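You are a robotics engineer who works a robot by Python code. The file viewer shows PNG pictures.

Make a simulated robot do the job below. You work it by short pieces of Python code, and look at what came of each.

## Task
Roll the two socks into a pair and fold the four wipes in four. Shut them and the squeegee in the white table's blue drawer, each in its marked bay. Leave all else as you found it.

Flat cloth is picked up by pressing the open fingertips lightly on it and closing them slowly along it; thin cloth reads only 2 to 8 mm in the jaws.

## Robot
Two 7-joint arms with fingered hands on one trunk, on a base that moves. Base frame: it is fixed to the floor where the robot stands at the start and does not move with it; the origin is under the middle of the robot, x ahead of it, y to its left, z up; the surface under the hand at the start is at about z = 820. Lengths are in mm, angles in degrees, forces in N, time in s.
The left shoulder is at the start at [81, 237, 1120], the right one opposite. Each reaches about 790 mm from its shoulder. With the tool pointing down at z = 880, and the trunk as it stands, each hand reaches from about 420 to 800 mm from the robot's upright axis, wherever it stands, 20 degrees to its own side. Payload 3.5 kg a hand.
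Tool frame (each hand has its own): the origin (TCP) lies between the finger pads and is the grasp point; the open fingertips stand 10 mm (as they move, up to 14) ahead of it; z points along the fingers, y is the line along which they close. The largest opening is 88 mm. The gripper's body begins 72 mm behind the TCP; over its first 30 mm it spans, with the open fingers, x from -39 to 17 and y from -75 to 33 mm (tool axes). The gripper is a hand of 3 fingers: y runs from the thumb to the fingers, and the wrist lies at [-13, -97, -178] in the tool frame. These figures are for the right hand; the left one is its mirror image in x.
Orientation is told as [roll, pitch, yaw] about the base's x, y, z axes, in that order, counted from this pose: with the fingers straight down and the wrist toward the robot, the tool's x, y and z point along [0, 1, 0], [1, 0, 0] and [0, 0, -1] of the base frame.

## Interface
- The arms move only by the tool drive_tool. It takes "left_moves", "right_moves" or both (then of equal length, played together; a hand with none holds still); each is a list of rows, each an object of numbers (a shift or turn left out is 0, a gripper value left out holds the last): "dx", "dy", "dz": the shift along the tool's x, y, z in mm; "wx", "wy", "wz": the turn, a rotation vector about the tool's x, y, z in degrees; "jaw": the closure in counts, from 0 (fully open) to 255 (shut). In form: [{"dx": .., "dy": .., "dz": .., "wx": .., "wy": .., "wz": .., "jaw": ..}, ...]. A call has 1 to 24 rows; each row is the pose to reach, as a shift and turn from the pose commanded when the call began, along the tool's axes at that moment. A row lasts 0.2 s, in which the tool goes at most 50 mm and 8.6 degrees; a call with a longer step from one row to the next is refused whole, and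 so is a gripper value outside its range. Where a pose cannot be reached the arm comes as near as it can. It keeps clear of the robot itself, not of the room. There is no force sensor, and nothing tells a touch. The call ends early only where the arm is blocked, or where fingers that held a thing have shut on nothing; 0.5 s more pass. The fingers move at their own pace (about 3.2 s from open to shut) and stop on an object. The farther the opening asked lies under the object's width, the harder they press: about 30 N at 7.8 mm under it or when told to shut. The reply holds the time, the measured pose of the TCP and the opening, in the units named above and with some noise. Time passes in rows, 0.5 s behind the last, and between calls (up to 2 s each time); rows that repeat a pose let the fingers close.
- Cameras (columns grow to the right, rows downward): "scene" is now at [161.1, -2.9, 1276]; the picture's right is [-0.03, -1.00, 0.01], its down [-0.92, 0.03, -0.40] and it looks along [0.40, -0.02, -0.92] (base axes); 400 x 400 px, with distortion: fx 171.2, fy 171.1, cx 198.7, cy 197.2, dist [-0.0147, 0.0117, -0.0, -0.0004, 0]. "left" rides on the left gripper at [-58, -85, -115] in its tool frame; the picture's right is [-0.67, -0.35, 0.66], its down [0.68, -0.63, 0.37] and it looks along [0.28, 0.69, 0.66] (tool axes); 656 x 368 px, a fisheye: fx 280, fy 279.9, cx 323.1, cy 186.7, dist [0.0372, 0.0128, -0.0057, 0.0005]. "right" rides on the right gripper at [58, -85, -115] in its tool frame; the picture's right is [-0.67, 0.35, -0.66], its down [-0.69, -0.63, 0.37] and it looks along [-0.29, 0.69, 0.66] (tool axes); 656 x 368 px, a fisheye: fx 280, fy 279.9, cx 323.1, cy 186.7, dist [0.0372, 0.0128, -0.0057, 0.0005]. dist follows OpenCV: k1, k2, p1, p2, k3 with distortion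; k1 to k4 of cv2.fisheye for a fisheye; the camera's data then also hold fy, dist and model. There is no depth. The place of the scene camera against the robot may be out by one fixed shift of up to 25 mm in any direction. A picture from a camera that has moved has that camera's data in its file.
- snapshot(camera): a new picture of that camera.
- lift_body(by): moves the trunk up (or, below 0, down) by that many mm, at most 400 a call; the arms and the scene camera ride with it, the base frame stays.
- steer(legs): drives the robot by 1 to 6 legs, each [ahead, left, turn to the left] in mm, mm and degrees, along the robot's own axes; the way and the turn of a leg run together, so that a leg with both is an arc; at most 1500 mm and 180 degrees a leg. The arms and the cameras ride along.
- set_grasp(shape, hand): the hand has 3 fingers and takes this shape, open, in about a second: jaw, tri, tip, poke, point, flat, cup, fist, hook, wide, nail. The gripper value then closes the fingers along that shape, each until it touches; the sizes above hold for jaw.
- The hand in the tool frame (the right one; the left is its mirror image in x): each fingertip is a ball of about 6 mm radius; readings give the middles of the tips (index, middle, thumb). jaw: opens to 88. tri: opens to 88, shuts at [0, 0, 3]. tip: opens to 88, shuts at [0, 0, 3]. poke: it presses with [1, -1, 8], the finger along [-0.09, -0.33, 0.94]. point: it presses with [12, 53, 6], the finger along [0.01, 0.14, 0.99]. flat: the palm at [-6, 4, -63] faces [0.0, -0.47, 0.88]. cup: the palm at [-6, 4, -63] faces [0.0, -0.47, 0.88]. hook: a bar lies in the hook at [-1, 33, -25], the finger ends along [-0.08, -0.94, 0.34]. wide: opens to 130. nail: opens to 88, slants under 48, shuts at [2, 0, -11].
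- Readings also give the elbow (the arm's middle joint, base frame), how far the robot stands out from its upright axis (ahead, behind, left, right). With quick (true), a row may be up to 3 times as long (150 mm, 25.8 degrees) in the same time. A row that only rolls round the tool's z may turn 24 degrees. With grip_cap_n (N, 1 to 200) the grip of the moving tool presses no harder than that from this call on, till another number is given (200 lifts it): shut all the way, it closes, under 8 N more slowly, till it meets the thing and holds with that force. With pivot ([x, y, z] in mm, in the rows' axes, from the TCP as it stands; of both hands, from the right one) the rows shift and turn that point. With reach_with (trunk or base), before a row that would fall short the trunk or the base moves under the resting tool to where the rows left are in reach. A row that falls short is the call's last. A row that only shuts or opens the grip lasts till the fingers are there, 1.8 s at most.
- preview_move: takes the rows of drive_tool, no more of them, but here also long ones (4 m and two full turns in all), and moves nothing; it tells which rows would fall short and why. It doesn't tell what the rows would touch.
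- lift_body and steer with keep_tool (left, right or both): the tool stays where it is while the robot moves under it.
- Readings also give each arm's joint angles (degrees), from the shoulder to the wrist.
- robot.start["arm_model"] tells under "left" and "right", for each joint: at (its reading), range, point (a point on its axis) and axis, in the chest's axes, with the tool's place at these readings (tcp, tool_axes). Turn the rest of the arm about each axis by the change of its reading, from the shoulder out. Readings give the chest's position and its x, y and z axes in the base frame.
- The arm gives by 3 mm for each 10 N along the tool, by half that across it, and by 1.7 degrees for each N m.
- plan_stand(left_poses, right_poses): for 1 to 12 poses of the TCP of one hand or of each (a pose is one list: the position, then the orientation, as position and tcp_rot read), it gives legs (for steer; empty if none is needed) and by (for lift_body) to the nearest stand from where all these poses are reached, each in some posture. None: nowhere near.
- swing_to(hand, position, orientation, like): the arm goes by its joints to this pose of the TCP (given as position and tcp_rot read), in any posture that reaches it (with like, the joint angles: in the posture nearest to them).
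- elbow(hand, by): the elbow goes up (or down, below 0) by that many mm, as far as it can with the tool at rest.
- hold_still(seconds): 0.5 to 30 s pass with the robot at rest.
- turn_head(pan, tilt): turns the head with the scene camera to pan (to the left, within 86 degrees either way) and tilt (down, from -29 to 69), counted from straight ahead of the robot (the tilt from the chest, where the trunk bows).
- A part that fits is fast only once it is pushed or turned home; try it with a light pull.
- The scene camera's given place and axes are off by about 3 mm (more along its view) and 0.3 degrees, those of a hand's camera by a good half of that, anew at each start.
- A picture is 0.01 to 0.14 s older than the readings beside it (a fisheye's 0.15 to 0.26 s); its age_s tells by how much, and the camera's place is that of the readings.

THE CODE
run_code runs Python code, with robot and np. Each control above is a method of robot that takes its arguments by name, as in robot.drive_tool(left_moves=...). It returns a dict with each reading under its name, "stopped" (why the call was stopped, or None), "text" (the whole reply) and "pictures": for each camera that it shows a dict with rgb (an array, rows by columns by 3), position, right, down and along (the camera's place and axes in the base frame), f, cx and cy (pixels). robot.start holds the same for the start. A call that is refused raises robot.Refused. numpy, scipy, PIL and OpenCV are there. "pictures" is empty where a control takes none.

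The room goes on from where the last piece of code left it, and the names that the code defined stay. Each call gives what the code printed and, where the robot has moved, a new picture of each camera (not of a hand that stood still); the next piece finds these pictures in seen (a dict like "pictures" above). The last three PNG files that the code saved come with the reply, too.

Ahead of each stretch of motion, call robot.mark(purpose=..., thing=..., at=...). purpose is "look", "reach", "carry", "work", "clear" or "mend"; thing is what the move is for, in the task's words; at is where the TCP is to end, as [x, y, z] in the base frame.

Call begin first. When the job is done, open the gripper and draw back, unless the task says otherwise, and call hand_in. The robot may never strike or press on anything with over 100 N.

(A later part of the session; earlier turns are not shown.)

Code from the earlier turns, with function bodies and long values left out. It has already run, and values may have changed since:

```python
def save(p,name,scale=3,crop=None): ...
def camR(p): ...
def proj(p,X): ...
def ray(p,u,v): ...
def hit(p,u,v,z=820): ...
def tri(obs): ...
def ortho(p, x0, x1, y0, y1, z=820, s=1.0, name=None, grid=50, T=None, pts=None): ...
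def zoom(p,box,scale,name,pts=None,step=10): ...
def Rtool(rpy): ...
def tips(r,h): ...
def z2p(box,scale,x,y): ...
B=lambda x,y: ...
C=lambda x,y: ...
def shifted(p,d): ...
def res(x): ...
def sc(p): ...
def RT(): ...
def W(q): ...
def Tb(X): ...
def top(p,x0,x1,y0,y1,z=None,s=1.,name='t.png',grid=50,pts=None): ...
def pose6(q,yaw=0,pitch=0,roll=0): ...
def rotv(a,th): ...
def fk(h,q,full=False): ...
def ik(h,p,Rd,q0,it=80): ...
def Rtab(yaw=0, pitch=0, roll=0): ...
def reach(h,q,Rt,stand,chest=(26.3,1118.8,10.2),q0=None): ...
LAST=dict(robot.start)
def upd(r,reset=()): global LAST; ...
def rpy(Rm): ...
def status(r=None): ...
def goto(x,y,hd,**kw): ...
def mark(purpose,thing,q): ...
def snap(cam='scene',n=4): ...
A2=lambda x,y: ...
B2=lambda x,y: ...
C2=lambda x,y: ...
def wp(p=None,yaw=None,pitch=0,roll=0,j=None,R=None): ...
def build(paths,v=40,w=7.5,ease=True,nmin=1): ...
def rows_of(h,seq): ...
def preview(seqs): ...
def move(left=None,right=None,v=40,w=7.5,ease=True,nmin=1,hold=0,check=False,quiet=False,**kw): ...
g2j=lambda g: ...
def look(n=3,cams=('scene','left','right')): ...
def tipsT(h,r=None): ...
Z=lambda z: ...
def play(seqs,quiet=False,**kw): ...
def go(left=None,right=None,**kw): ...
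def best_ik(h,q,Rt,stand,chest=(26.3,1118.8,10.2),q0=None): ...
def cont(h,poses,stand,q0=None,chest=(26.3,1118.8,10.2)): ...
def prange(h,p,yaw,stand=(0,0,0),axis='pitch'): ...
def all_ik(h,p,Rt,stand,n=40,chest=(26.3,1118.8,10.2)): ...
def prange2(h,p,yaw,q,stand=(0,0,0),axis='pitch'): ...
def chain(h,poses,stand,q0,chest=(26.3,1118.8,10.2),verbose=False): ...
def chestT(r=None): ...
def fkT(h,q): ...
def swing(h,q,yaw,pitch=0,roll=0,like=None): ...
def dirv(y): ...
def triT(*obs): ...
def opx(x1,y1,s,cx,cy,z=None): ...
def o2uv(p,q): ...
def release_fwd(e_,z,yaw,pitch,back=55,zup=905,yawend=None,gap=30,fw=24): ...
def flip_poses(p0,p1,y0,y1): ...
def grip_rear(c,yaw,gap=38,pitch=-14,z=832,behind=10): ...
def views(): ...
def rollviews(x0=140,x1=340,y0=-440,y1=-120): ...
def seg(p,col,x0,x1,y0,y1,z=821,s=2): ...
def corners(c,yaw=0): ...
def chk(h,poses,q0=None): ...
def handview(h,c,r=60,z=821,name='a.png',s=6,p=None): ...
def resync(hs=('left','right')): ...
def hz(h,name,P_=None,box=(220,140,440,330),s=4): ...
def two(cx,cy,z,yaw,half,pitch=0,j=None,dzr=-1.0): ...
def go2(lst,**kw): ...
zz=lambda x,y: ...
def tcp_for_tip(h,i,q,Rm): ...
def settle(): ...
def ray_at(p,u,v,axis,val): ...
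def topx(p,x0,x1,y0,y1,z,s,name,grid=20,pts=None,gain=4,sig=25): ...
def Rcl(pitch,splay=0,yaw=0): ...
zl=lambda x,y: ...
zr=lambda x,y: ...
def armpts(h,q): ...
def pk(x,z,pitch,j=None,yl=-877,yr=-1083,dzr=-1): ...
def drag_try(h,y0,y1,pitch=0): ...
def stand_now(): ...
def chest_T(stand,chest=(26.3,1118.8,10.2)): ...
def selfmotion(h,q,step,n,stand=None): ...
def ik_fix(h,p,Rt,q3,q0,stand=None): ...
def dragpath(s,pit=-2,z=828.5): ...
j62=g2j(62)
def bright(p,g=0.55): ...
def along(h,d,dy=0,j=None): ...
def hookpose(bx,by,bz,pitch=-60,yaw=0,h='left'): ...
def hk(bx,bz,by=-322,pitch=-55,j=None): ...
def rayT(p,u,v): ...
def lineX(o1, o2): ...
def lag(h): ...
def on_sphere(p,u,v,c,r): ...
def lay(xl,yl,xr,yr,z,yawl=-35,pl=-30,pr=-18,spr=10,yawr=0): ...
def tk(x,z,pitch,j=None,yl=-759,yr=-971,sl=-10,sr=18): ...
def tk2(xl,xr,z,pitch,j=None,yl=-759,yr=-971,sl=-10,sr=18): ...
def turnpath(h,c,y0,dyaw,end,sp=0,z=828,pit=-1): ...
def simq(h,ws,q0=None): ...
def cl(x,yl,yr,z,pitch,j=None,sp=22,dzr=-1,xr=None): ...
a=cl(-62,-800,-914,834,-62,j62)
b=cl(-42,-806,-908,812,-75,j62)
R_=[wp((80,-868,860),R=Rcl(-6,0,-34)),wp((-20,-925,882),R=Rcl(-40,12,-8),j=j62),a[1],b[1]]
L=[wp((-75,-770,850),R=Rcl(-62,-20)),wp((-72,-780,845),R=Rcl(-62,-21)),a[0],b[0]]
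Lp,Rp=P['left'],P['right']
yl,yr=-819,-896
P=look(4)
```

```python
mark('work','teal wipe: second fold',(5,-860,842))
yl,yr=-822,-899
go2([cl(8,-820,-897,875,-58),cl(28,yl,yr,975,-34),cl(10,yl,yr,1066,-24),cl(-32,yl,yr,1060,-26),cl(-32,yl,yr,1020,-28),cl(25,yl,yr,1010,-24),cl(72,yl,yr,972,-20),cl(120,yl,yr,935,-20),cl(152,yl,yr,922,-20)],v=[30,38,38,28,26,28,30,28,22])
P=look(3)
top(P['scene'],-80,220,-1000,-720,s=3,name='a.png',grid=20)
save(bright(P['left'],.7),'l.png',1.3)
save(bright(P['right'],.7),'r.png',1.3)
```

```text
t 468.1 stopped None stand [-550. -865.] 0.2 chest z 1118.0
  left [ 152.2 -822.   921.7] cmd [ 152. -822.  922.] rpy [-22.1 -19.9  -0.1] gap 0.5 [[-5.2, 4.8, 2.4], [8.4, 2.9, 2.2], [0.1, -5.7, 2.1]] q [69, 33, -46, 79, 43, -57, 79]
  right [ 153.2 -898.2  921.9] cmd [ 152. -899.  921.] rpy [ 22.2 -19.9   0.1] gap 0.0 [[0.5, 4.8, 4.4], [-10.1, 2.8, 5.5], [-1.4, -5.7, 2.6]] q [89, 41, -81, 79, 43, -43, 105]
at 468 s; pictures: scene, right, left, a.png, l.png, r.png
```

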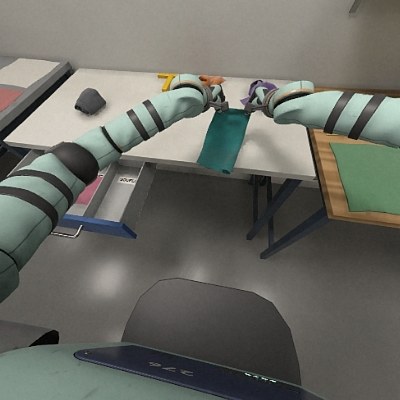

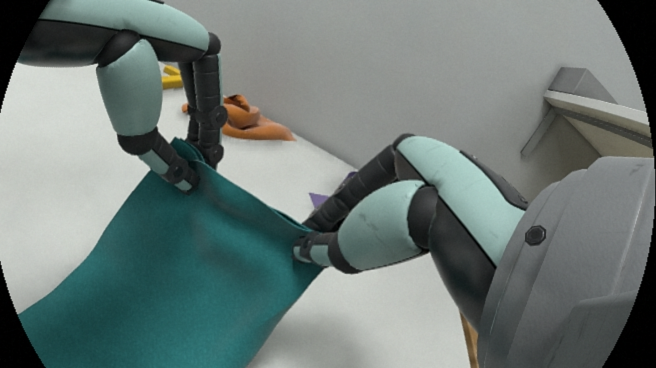

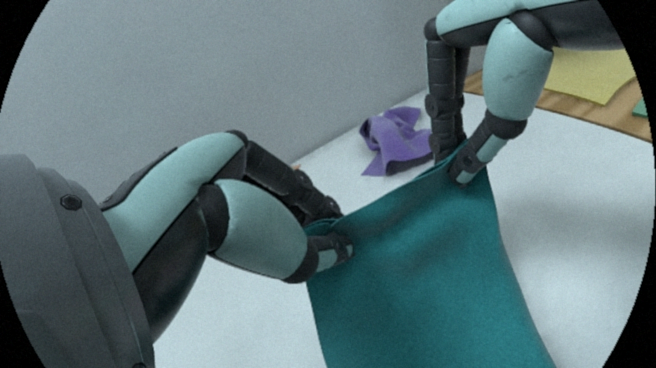

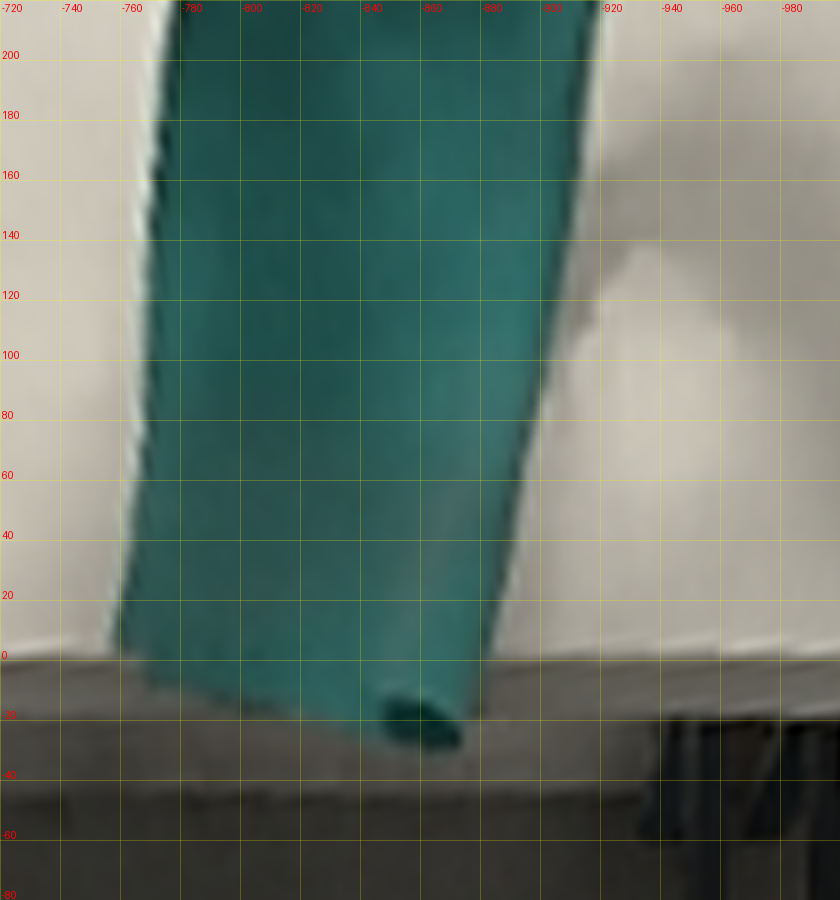

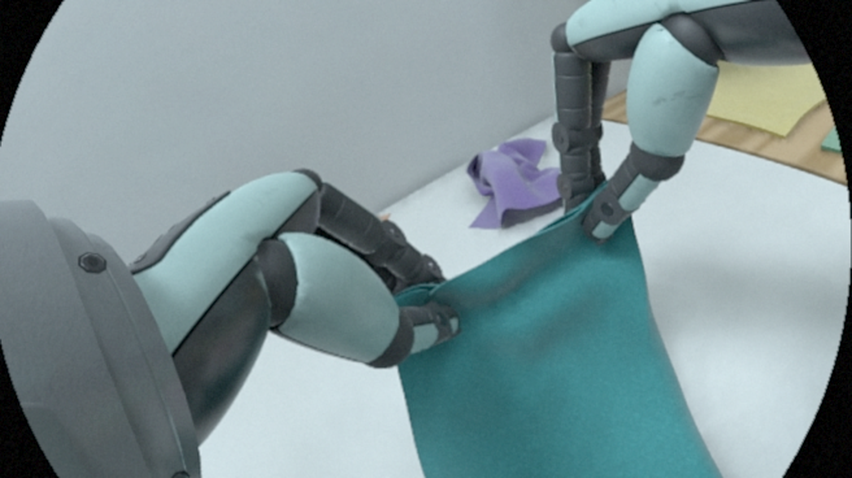

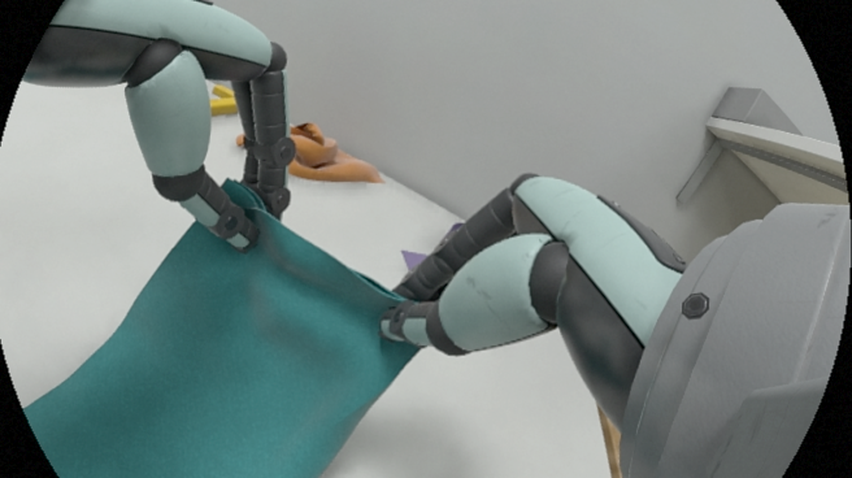

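```python
yl,yr=-800,-877
go2([cl(158,yl,yr,921,-20,xr=168)],v=14)
P=look(3)
top(P['scene'],-80,220,-960,-680,s=3,name='a.png',grid=20)
```

```text
t 469.0 stopped None stand [-550. -865.] 0.2 chest z 1118.2
  left [ 158.5 -799.9  921. ] cmd [ 158. -800.  921.] rpy [-22.1 -19.9   0. ] gap 0.5 [[-4.8, 5.0, 3.9], [8.4, 2.9, 2.2], [0.1, -5.7, 2.1]] q [68, 35, -46, 78, 45, -54, 76]
  right [ 169.1 -875.5  920.8] cmd [ 168. -877.  920.] rpy [ 22.1 -19.9   0.1] gap 0.0 [[0.5, 4.8, 4.4], [-11.5, 2.2, 5.1], [-1.4, -5.7, 2.6]] q [91, 36, -83, 71, 45, -41, 103]
at 469 s; pictures: scene, right, left, a.png
```

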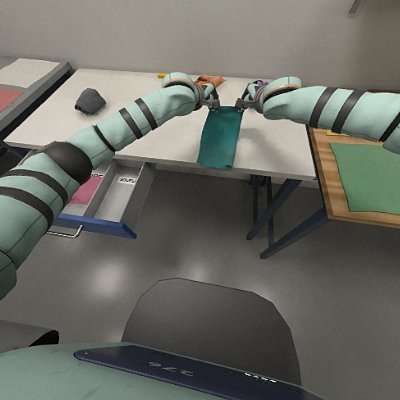

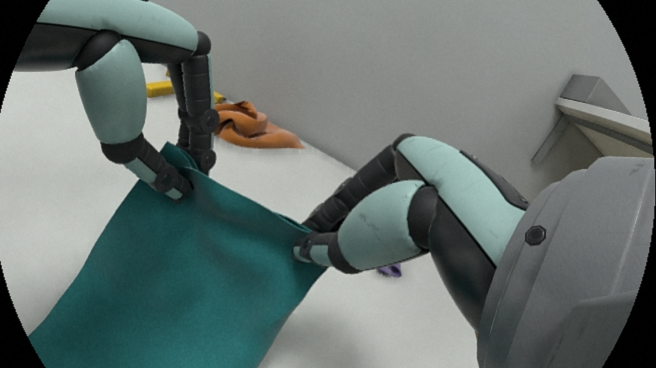

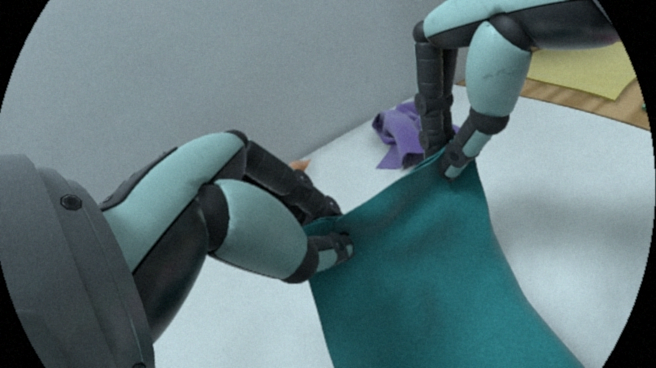

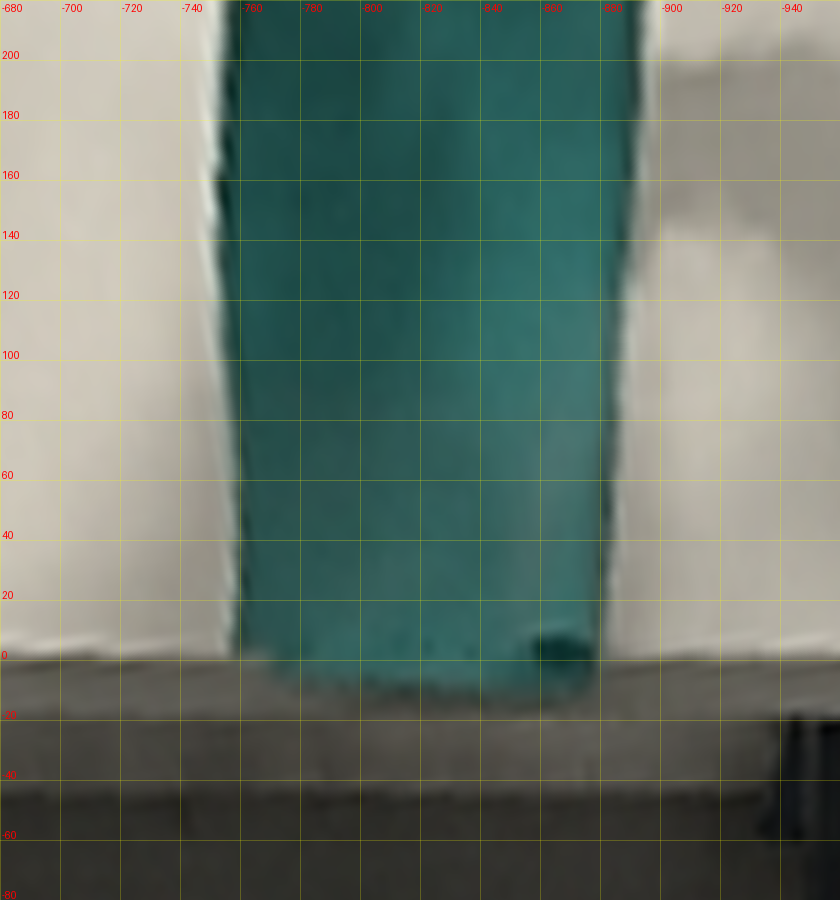

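```python
yl,yr=-781,-858
go2([cl(124,-793,-870,920,-26,xr=130),cl(84,-786,-863,902,-38),cl(46,yl,yr,874,-52,xr=43),cl(20,yl,yr,851,-62,xr=16)],v=24)
P=look(3)
top(P['scene'],-80,220,-960,-680,s=3,name='a.png',grid=20)
save(bright(P['left'],.6),'l.png',1.5)
save(bright(P['right'],.6),'r.png',1.5)
print(armpts('left',LAST['left_joint angles'])[3:6])
```

```text
t 472.0 stopped None stand [-550. -865.] 0.2 chest z 1118.5
  left [  20.4 -780.4  851.3] cmd [  20. -781.  851.] rpy [-22.2 -61.9   0. ] gap 0.5 [[-4.8, 5.0, 3.9], [8.4, 2.9, 2.2], [0.1, -5.7, 2.1]] q [20, 21, -29, 100, -73, -22, 114]
  right [  16.6 -857.1  850.6] cmd [  16. -858.  850.] rpy [ 22.5 -61.8  -0.6] gap 0.0 [[0.5, 4.8, 4.4], [-10.5, 1.4, 5.7], [-1.4, -5.7, 2.6]] q [57, 32, -81, 95, -35, -79, 146]
[[-405. -537.  833.]
 [-323. -585.  818.]
 [-169. -701.  843.]]
at 472 s; pictures: scene, right, left, a.png, l.png, r.png
```

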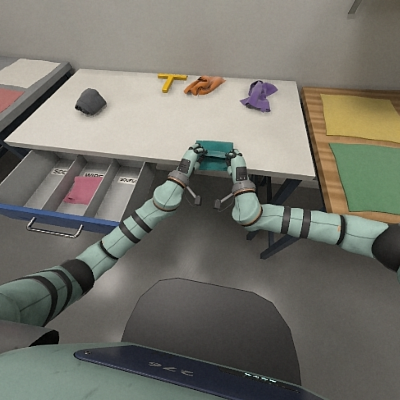

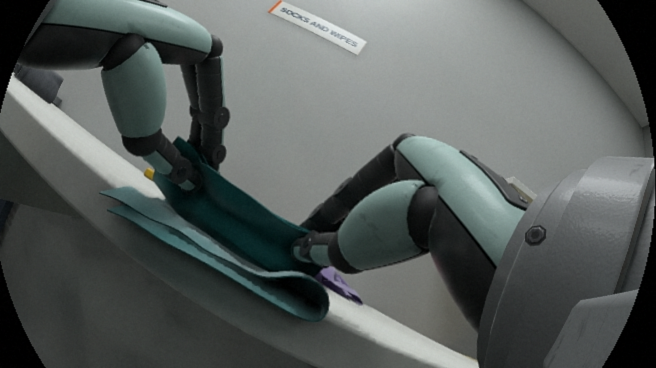

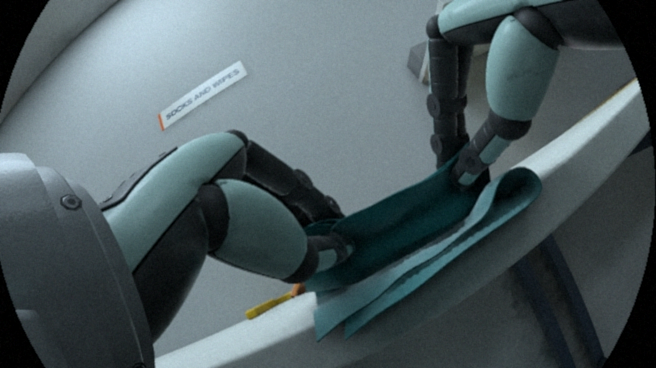

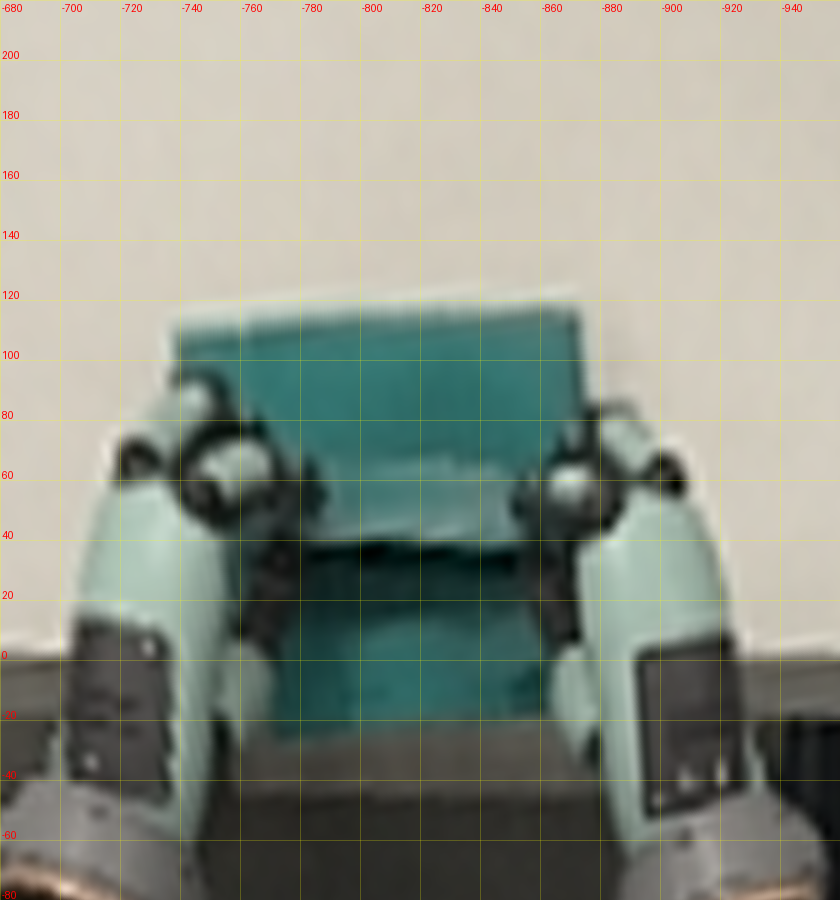

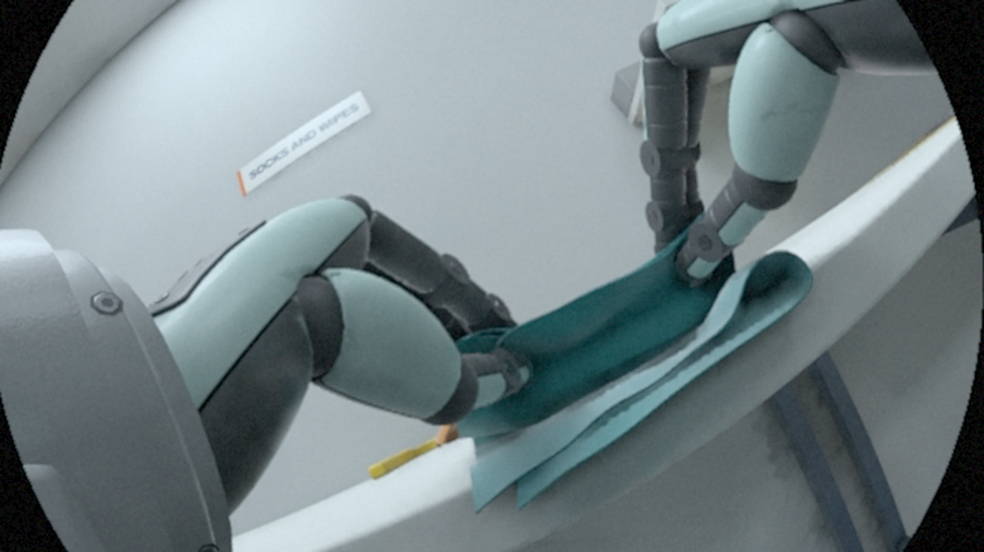

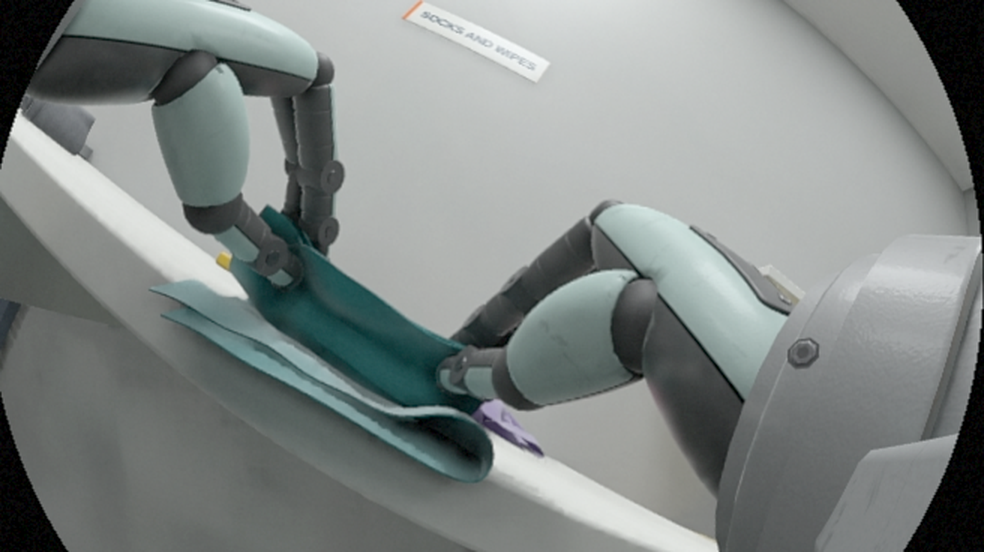

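```python
r=robot.elbow(hand='left',by=90); upd(r); status()
P=look(4)
print(armpts('left',LAST['left_joint angles'])[3:6])
top(P['scene'],-330,40,-620,-180,z=790,s=2.2,name='a.png',grid=20)
Lp,Rp=P['left'],P['right']
print('layer2 corner',triT((Lp,317.5,342),(Rp,99.5,192.5)))
print('layer1 corner',triT((Lp,346,339),(Rp,107.5,210)))
print('crease',triT((Lp,541,184),(Rp,328,308)))
print('top corner',triT((Rp,177,137.5),(Lp,305,226)))
```

```text
t 473.2 stopped None stand [-550. -865.] 0.2 chest z 1118.6
  left [  20.4 -780.3  851.6] cmd [  20. -781.  851.] rpy [-22.3 -62.    0.2] gap 0.5 [[-4.8, 5.0, 3.9], [8.4, 2.9, 2.2], [0.1, -5.7, 2.1]] q [43, 43, -65, 102, -50, -61, 142]
  right [  16.6 -856.8  850.8] cmd [  16. -858.  850.] rpy [ 22.5 -61.8  -0.6] gap 0.0 [[0.5, 4.8, 4.4], [-10.5, 1.4, 5.7], [-1.4, -5.7, 2.6]] q [57, 32, -81, 95, -35, -79, 146]
[[-305. -461.  925.]
 [-250. -530.  886.]
 [-169. -701.  843.]]
layer2 corner (array([  -9.8, -751.9,  812. ]), [[-0.2, -0.3], [-0.1, 0.2]])
layer1 corner (array([ -14.6, -764.9,  808.8]), [[-0.2, -0.2], [-0.1, 0.2]])
crease (array([ -18.7, -875.2,  822.6]), [[-2.7, -4.8], [-3.3, 5.0]])
top corner (array([  -8.4, -772. ,  859.4]), [[1.6, -3.0], [2.0, 3.1]])
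at 473 s; pictures: scene, a.png
```

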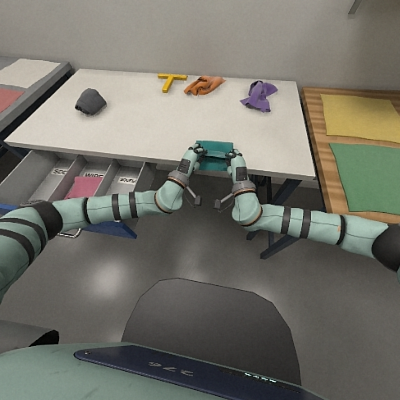

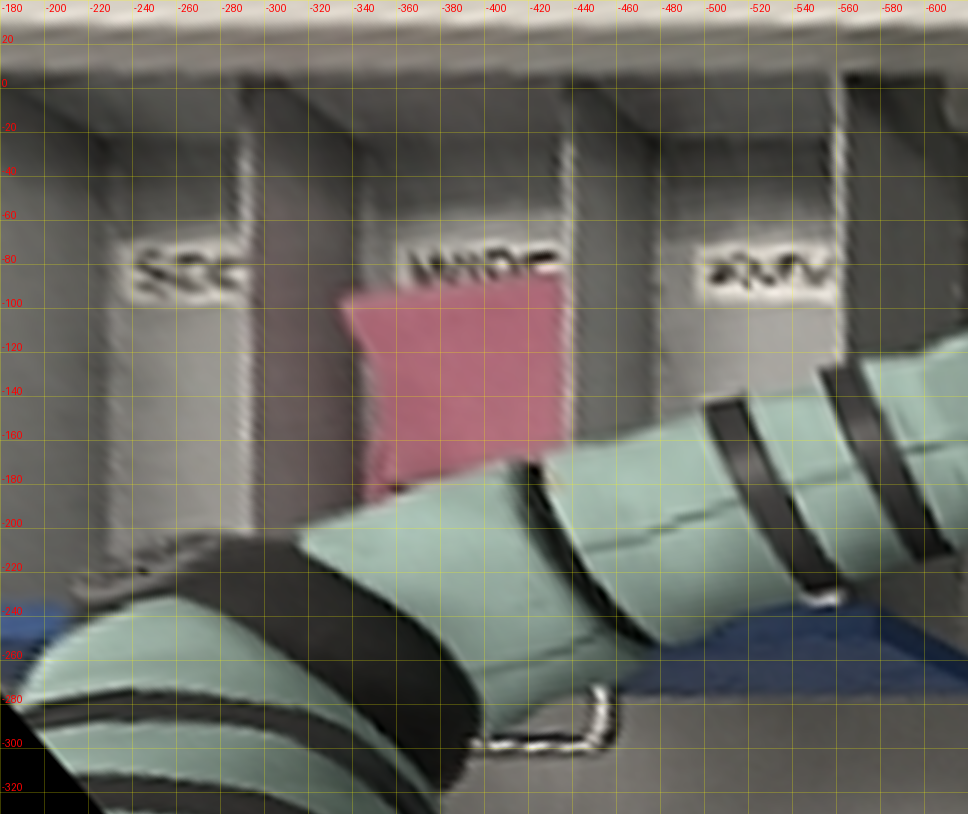

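```python
yl,yr=-776,-853
go2([cl(6,yl,yr,843,-64,xr=0),cl(-3,yl,yr,841,-66,xr=-9)],v=12)
P=look(3)
top(P['scene'],-80,220,-960,-680,s=3,name='a.png',grid=20)
save(bright(P['left'],.6),'l.png',1.5)
save(bright(P['right'],.6),'r.png',1.5)
print(armpts('left',LAST['left_joint angles'])[3:6])
```

```text
t 474.5 stopped None stand [-550. -865.] 0.2 chest z 1118.6
  left [  -2.5 -775.4  841.5] cmd [  -3. -776.  841.] rpy [-21.9 -65.9  -0.2] gap 0.5 [[-4.8, 5.0, 3.9], [8.4, 2.9, 2.2], [0.1, -5.7, 2.1]] q [39, 43, -66, 102, -59, -64, 146]
  right [  -8.7 -852.2  840.8] cmd [  -9. -853.  840.] rpy [ 21.9 -65.8   0. ] gap 0.0 [[0.5, 4.8, 4.4], [-10.5, 1.4, 5.7], [-1.4, -5.7, 2.6]] q [54, 30, -82, 95, -41, -83, 147]
[[-323. -459.  913.]
 [-269. -526.  870.]
 [-191. -697.  821.]]
at 475 s; pictures: scene, right, left, a.png, l.png, r.png
```

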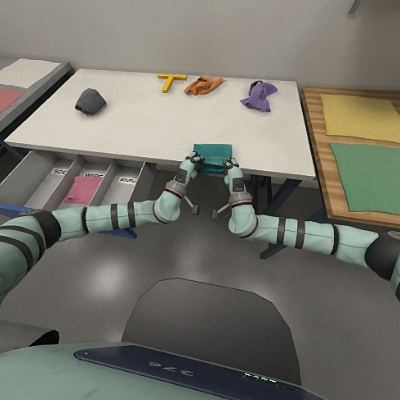

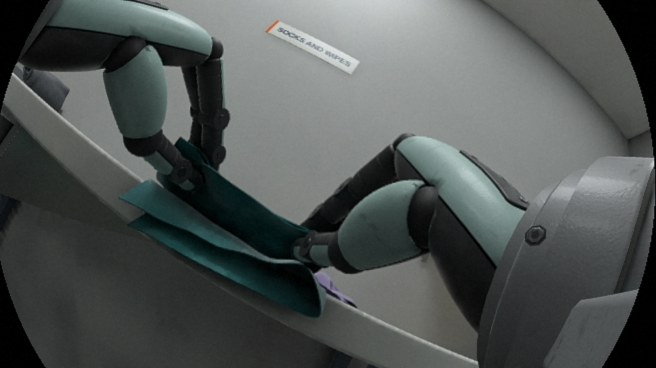

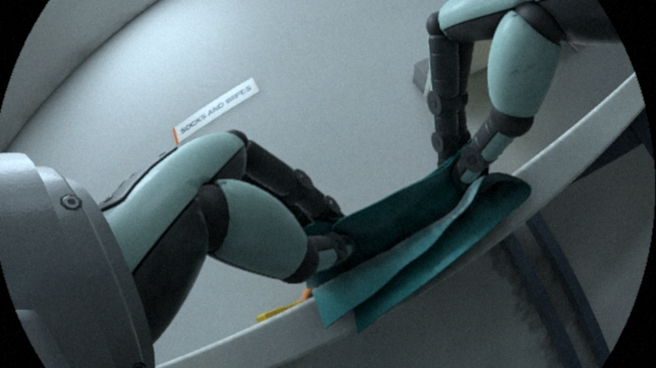

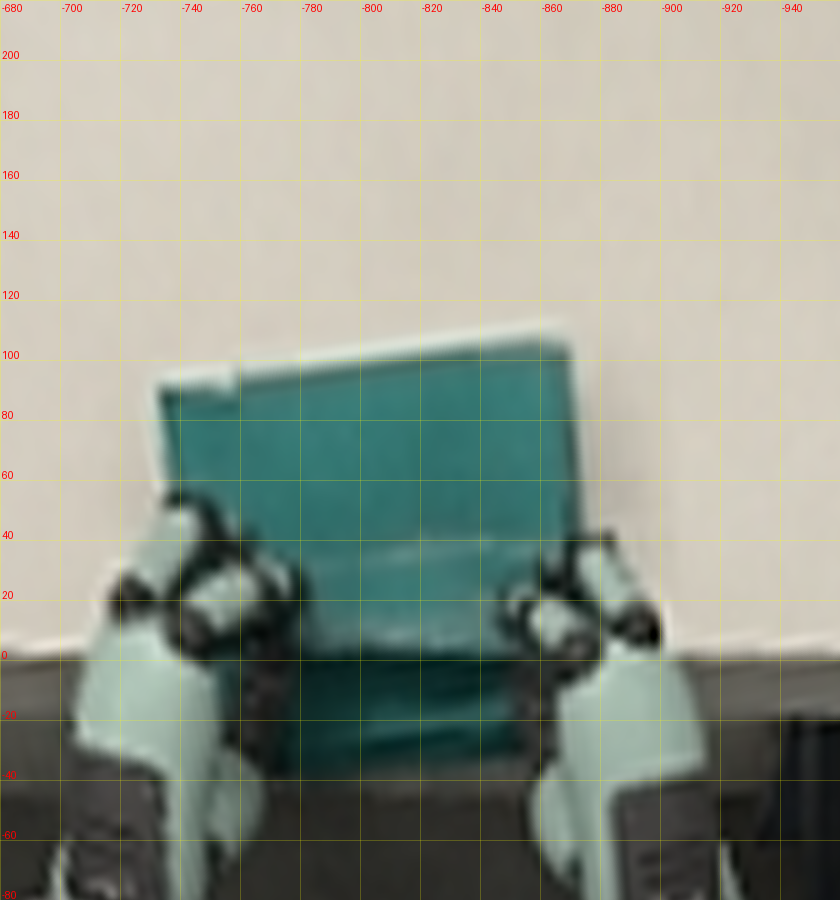

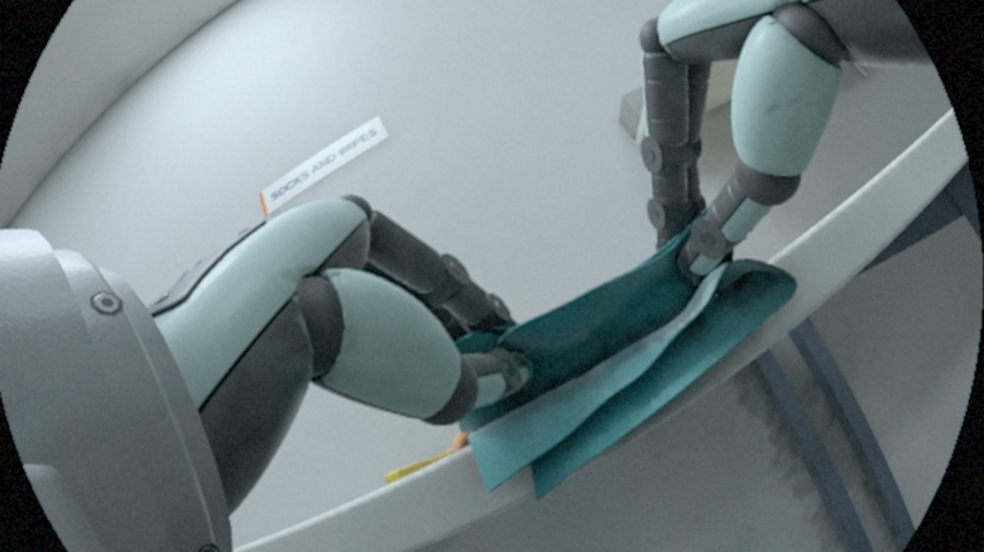

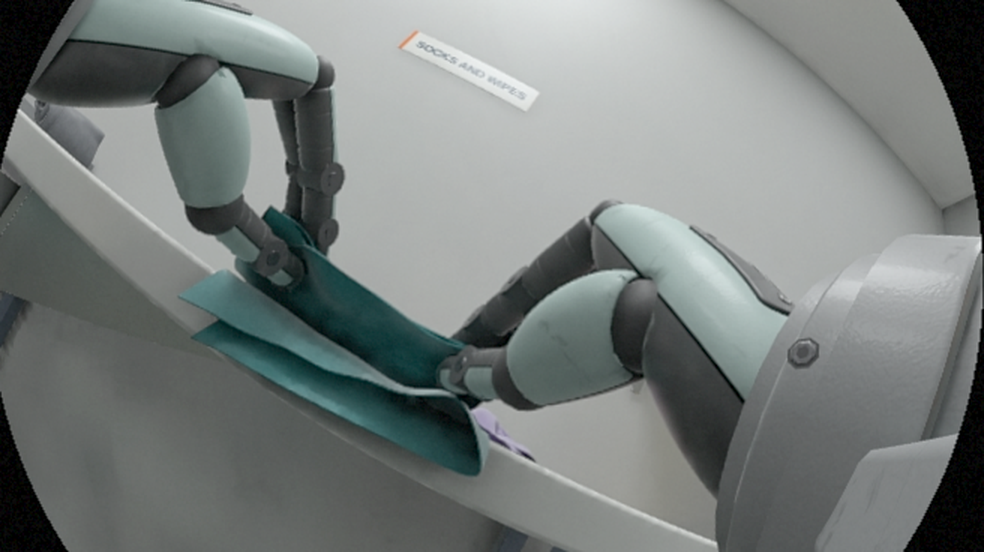

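```python
mark('clear','teal wipe',(-20,-815,860))
go2([cl(-1,yl,yr,846,-64,g2j(16),xr=-7)],hold=1,grip_cap_n=200,quiet=True)
go2([cl(-3,yl+26,yr-26,850,-60,g2j(20),xr=-9),cl(-22,yl+44,yr-46,868,-56,g2j(30),xr=-26,sp=16)],v=15)
P=look(3)
top(P['scene'],-80,220,-960,-680,s=3,name='a.png',grid=20)
save(bright(P['left'],.6),'l.png',1.5)
save(bright(P['right'],.6),'r.png',1.5)
print(armpts('left',LAST['left_joint angles'])[3:6])
```

```text
t 477.9 stopped None stand [-550. -865.] 0.2 chest z 1118.2
  left [ -21.7 -731.6  867.6] cmd [ -22. -732.  868.] rpy [-16.3 -56.    0.3] gap 28.8 [[-4.2, 20.2, 2.7], [9.8, 21.6, 3.4], [1.2, -20.5, 1.7]] q [37, 53, -61, 119, -35, -67, 130]
  right [ -25.4 -898.3  867.2] cmd [ -26. -899.  867.] rpy [ 16.3 -56.   -0.1] gap 30.0 [[4.9, 20.9, 3.1], [-10.1, 21.5, 3.0], [-0.9, -21.4, 2.2]] q [52, 40, -77, 113, -23, -87, 134]
[[-338. -417.  943.]
 [-287. -491.  910.]
 [-218. -671.  883.]]
at 478 s; pictures: scene, right, left, a.png, l.png, r.png
```

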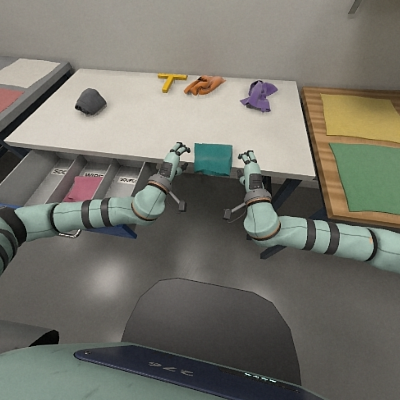

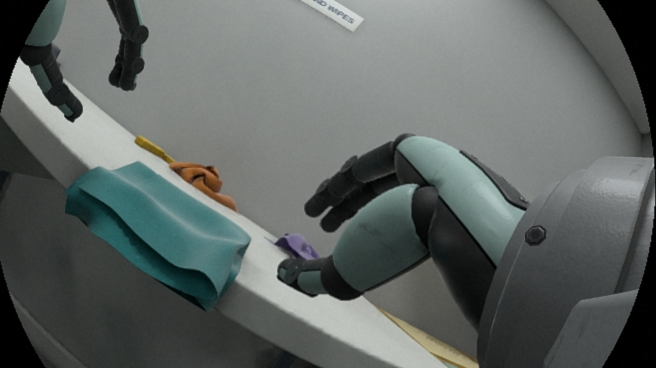

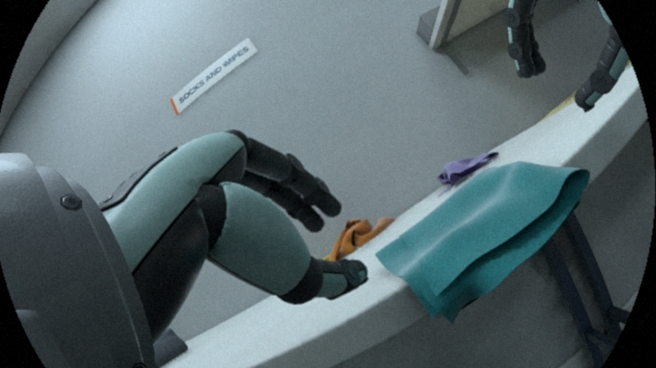

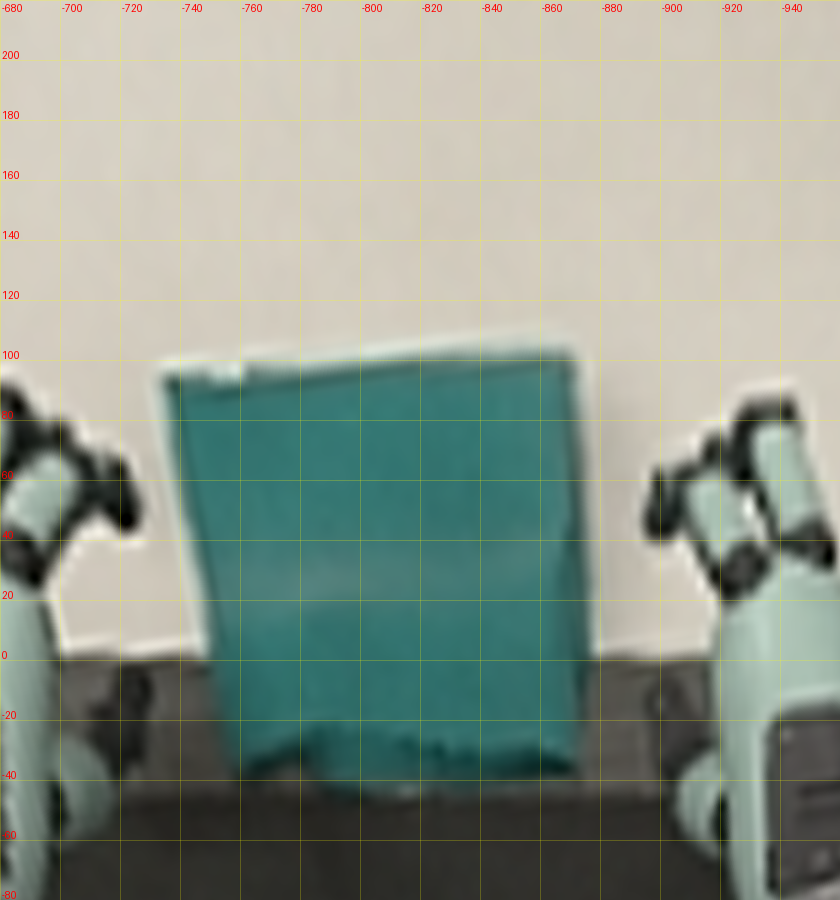

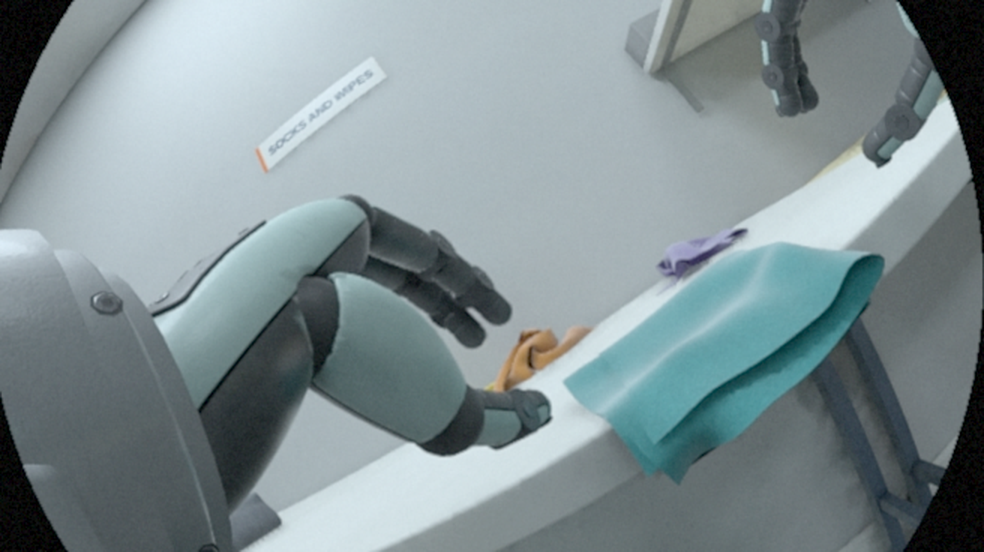

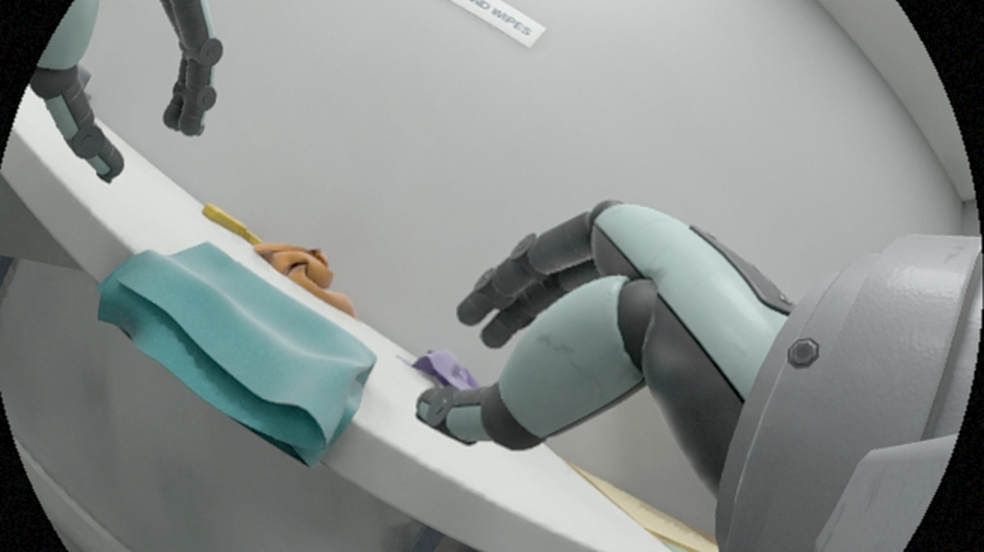

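```python
print(triT((P['left'],453,322),(P['right'],66,212)))
yc=-814
mark('reach','teal wipe',(-9,yc,820))
app=[wp((-72,-770,850),R=Rcl(-62,-8),j=g2j(60)),wp((-58,yc+4,814),0,-74,j=g2j(68)),wp((-3,yc,811),0,-75,j=g2j(64))]
Rr_=[wp((-50,-980,890),R=Rcl(-46,8)),wp((-60,-1060,930),0,-35),wp((-60,-1080,940),0,-32)]
go(app,Rr_,v=[35,30,22],quiet=True)
print(armpts('left',LAST['left_joint angles'])[3:6])
go([wp((-6,yc,815),0,-75,j=g2j(32)),wp((-9,yc,823),0,-75,j=255)],hold=2,grip_cap_n=14)
P=look(4)
zoom(bright(P['left'],.6),(200,100,520,368),3,'a.png',step=0)
save(P['scene'],'s.png',5,(150,110,290,220))
```

```text
(array([ -19.5, -760.7,  790.6]), [[-0.5, -0.9], [-0.7, 0.7]])
[[-326. -560.  861.]
 [-278. -629.  814.]
 [-202. -801.  765.]]
t 485.9 stopped None stand [-550. -865.] 0.2 chest z 1119.0
  left [  -9.  -813.6  823.4] cmd [  -9. -814.  823.] rpy [  0.7 -75.2  -0.5] gap 2.9 [[-5.1, 6.0, 3.8], [8.9, 6.9, 3.3], [1.1, -6.4, 1.5]] q [37, 23, -66, 87, -58, -89, 136]
  right [  -59.7 -1079.3   940.7] cmd [  -60. -1080.   940.] rpy [ -0.2 -32.2   0. ] gap 30.0 [[4.9, 20.9, 3.1], [-10.1, 21.5, 3.0], [-0.9, -21.4, 2.2]] q [53, 76, -58, 142, 30, -93, 118]
at 486 s; pictures: scene, right, left, a.png, s.png
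```

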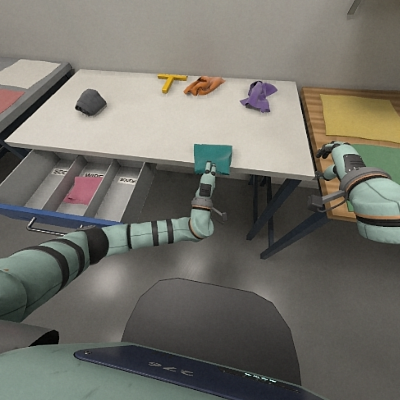

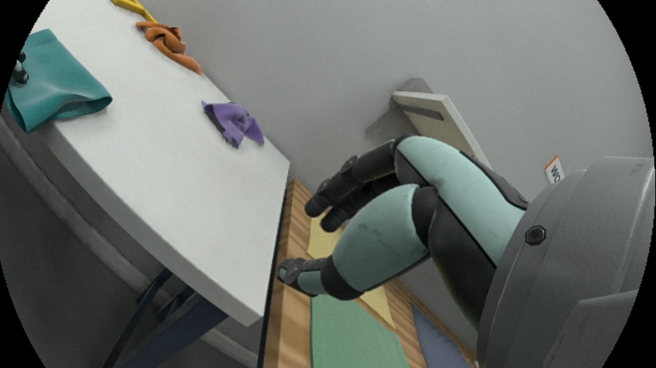

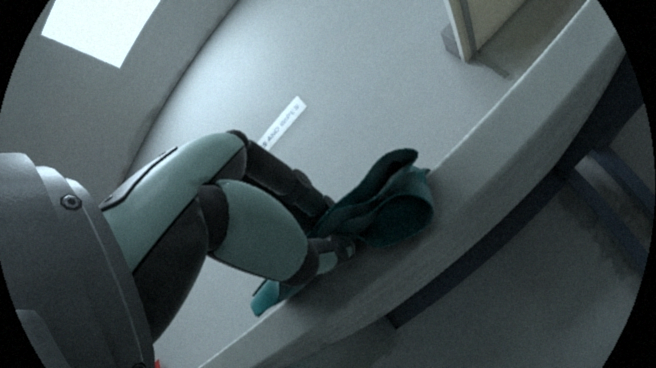

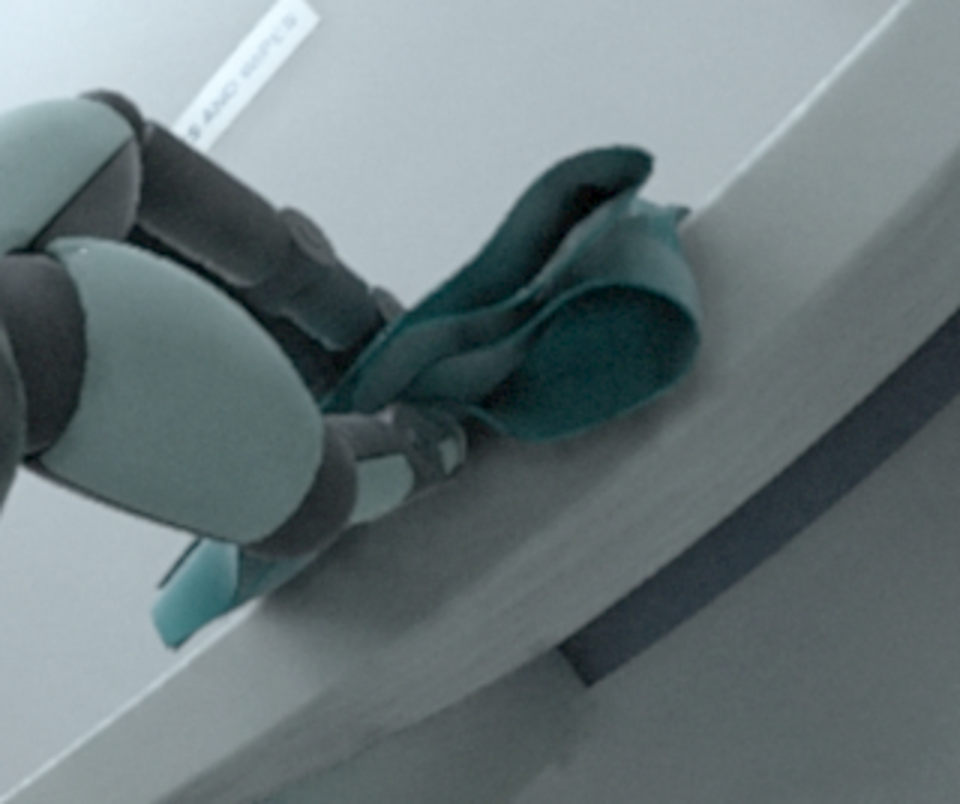

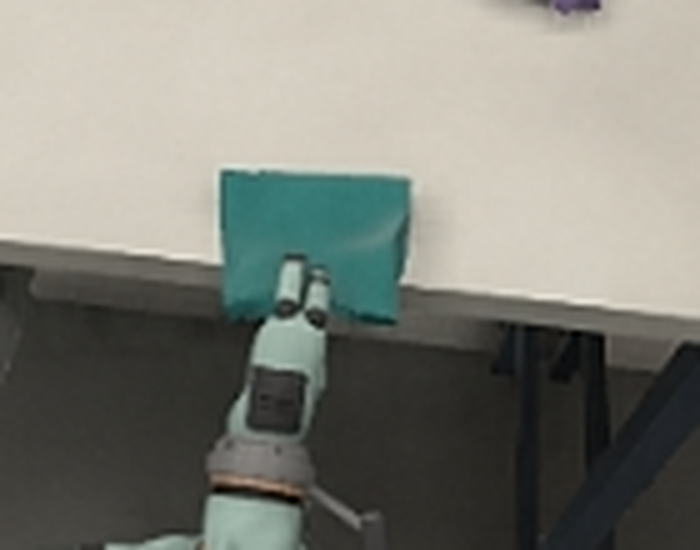

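```python
mark('carry','teal wipe to the WIPES bay',(-110,-306,718))
go([wp((-14,yc-4,890),0,-56),wp((-50,-760,960),0,-38),wp((-70,-520,950),0,-30),wp((-64,-340,905),0,-27),wp((-58,-308,850),0,-26)],v=[30,42,46,40,30])
P=look(1);P=look(4)
save(bright(P['left'],.7),'l.png',1.5)
save(bright(P['scene'],.8),'s.png',5,(0,90,190,260))
```

```text
t 490.7 stopped None stand [-550. -865.] 0.2 chest z 1118.4
  left [ -58.1 -308.   849.3] cmd [ -58. -308.  850.] rpy [  0.  -25.9  -0. ] gap 3.1 [[-4.9, 5.3, 2.2], [8.9, 6.9, 3.3], [1.1, -6.4, 1.5]] q [-9, 88, -7, 93, 68, -2, 21]
  right [  -59.8 -1077.8   941.1] cmd [  -60. -1080.   940.] rpy [ -0.3 -32.2   0. ] gap 30.0 [[4.9, 20.9, 3.1], [-10.1, 21.5, 3.0], [-0.9, -21.4, 2.2]] q [53, 76, -58, 142, 30, -93, 118]
at 491 s; pictures: scene, left, l.png, s.png
```

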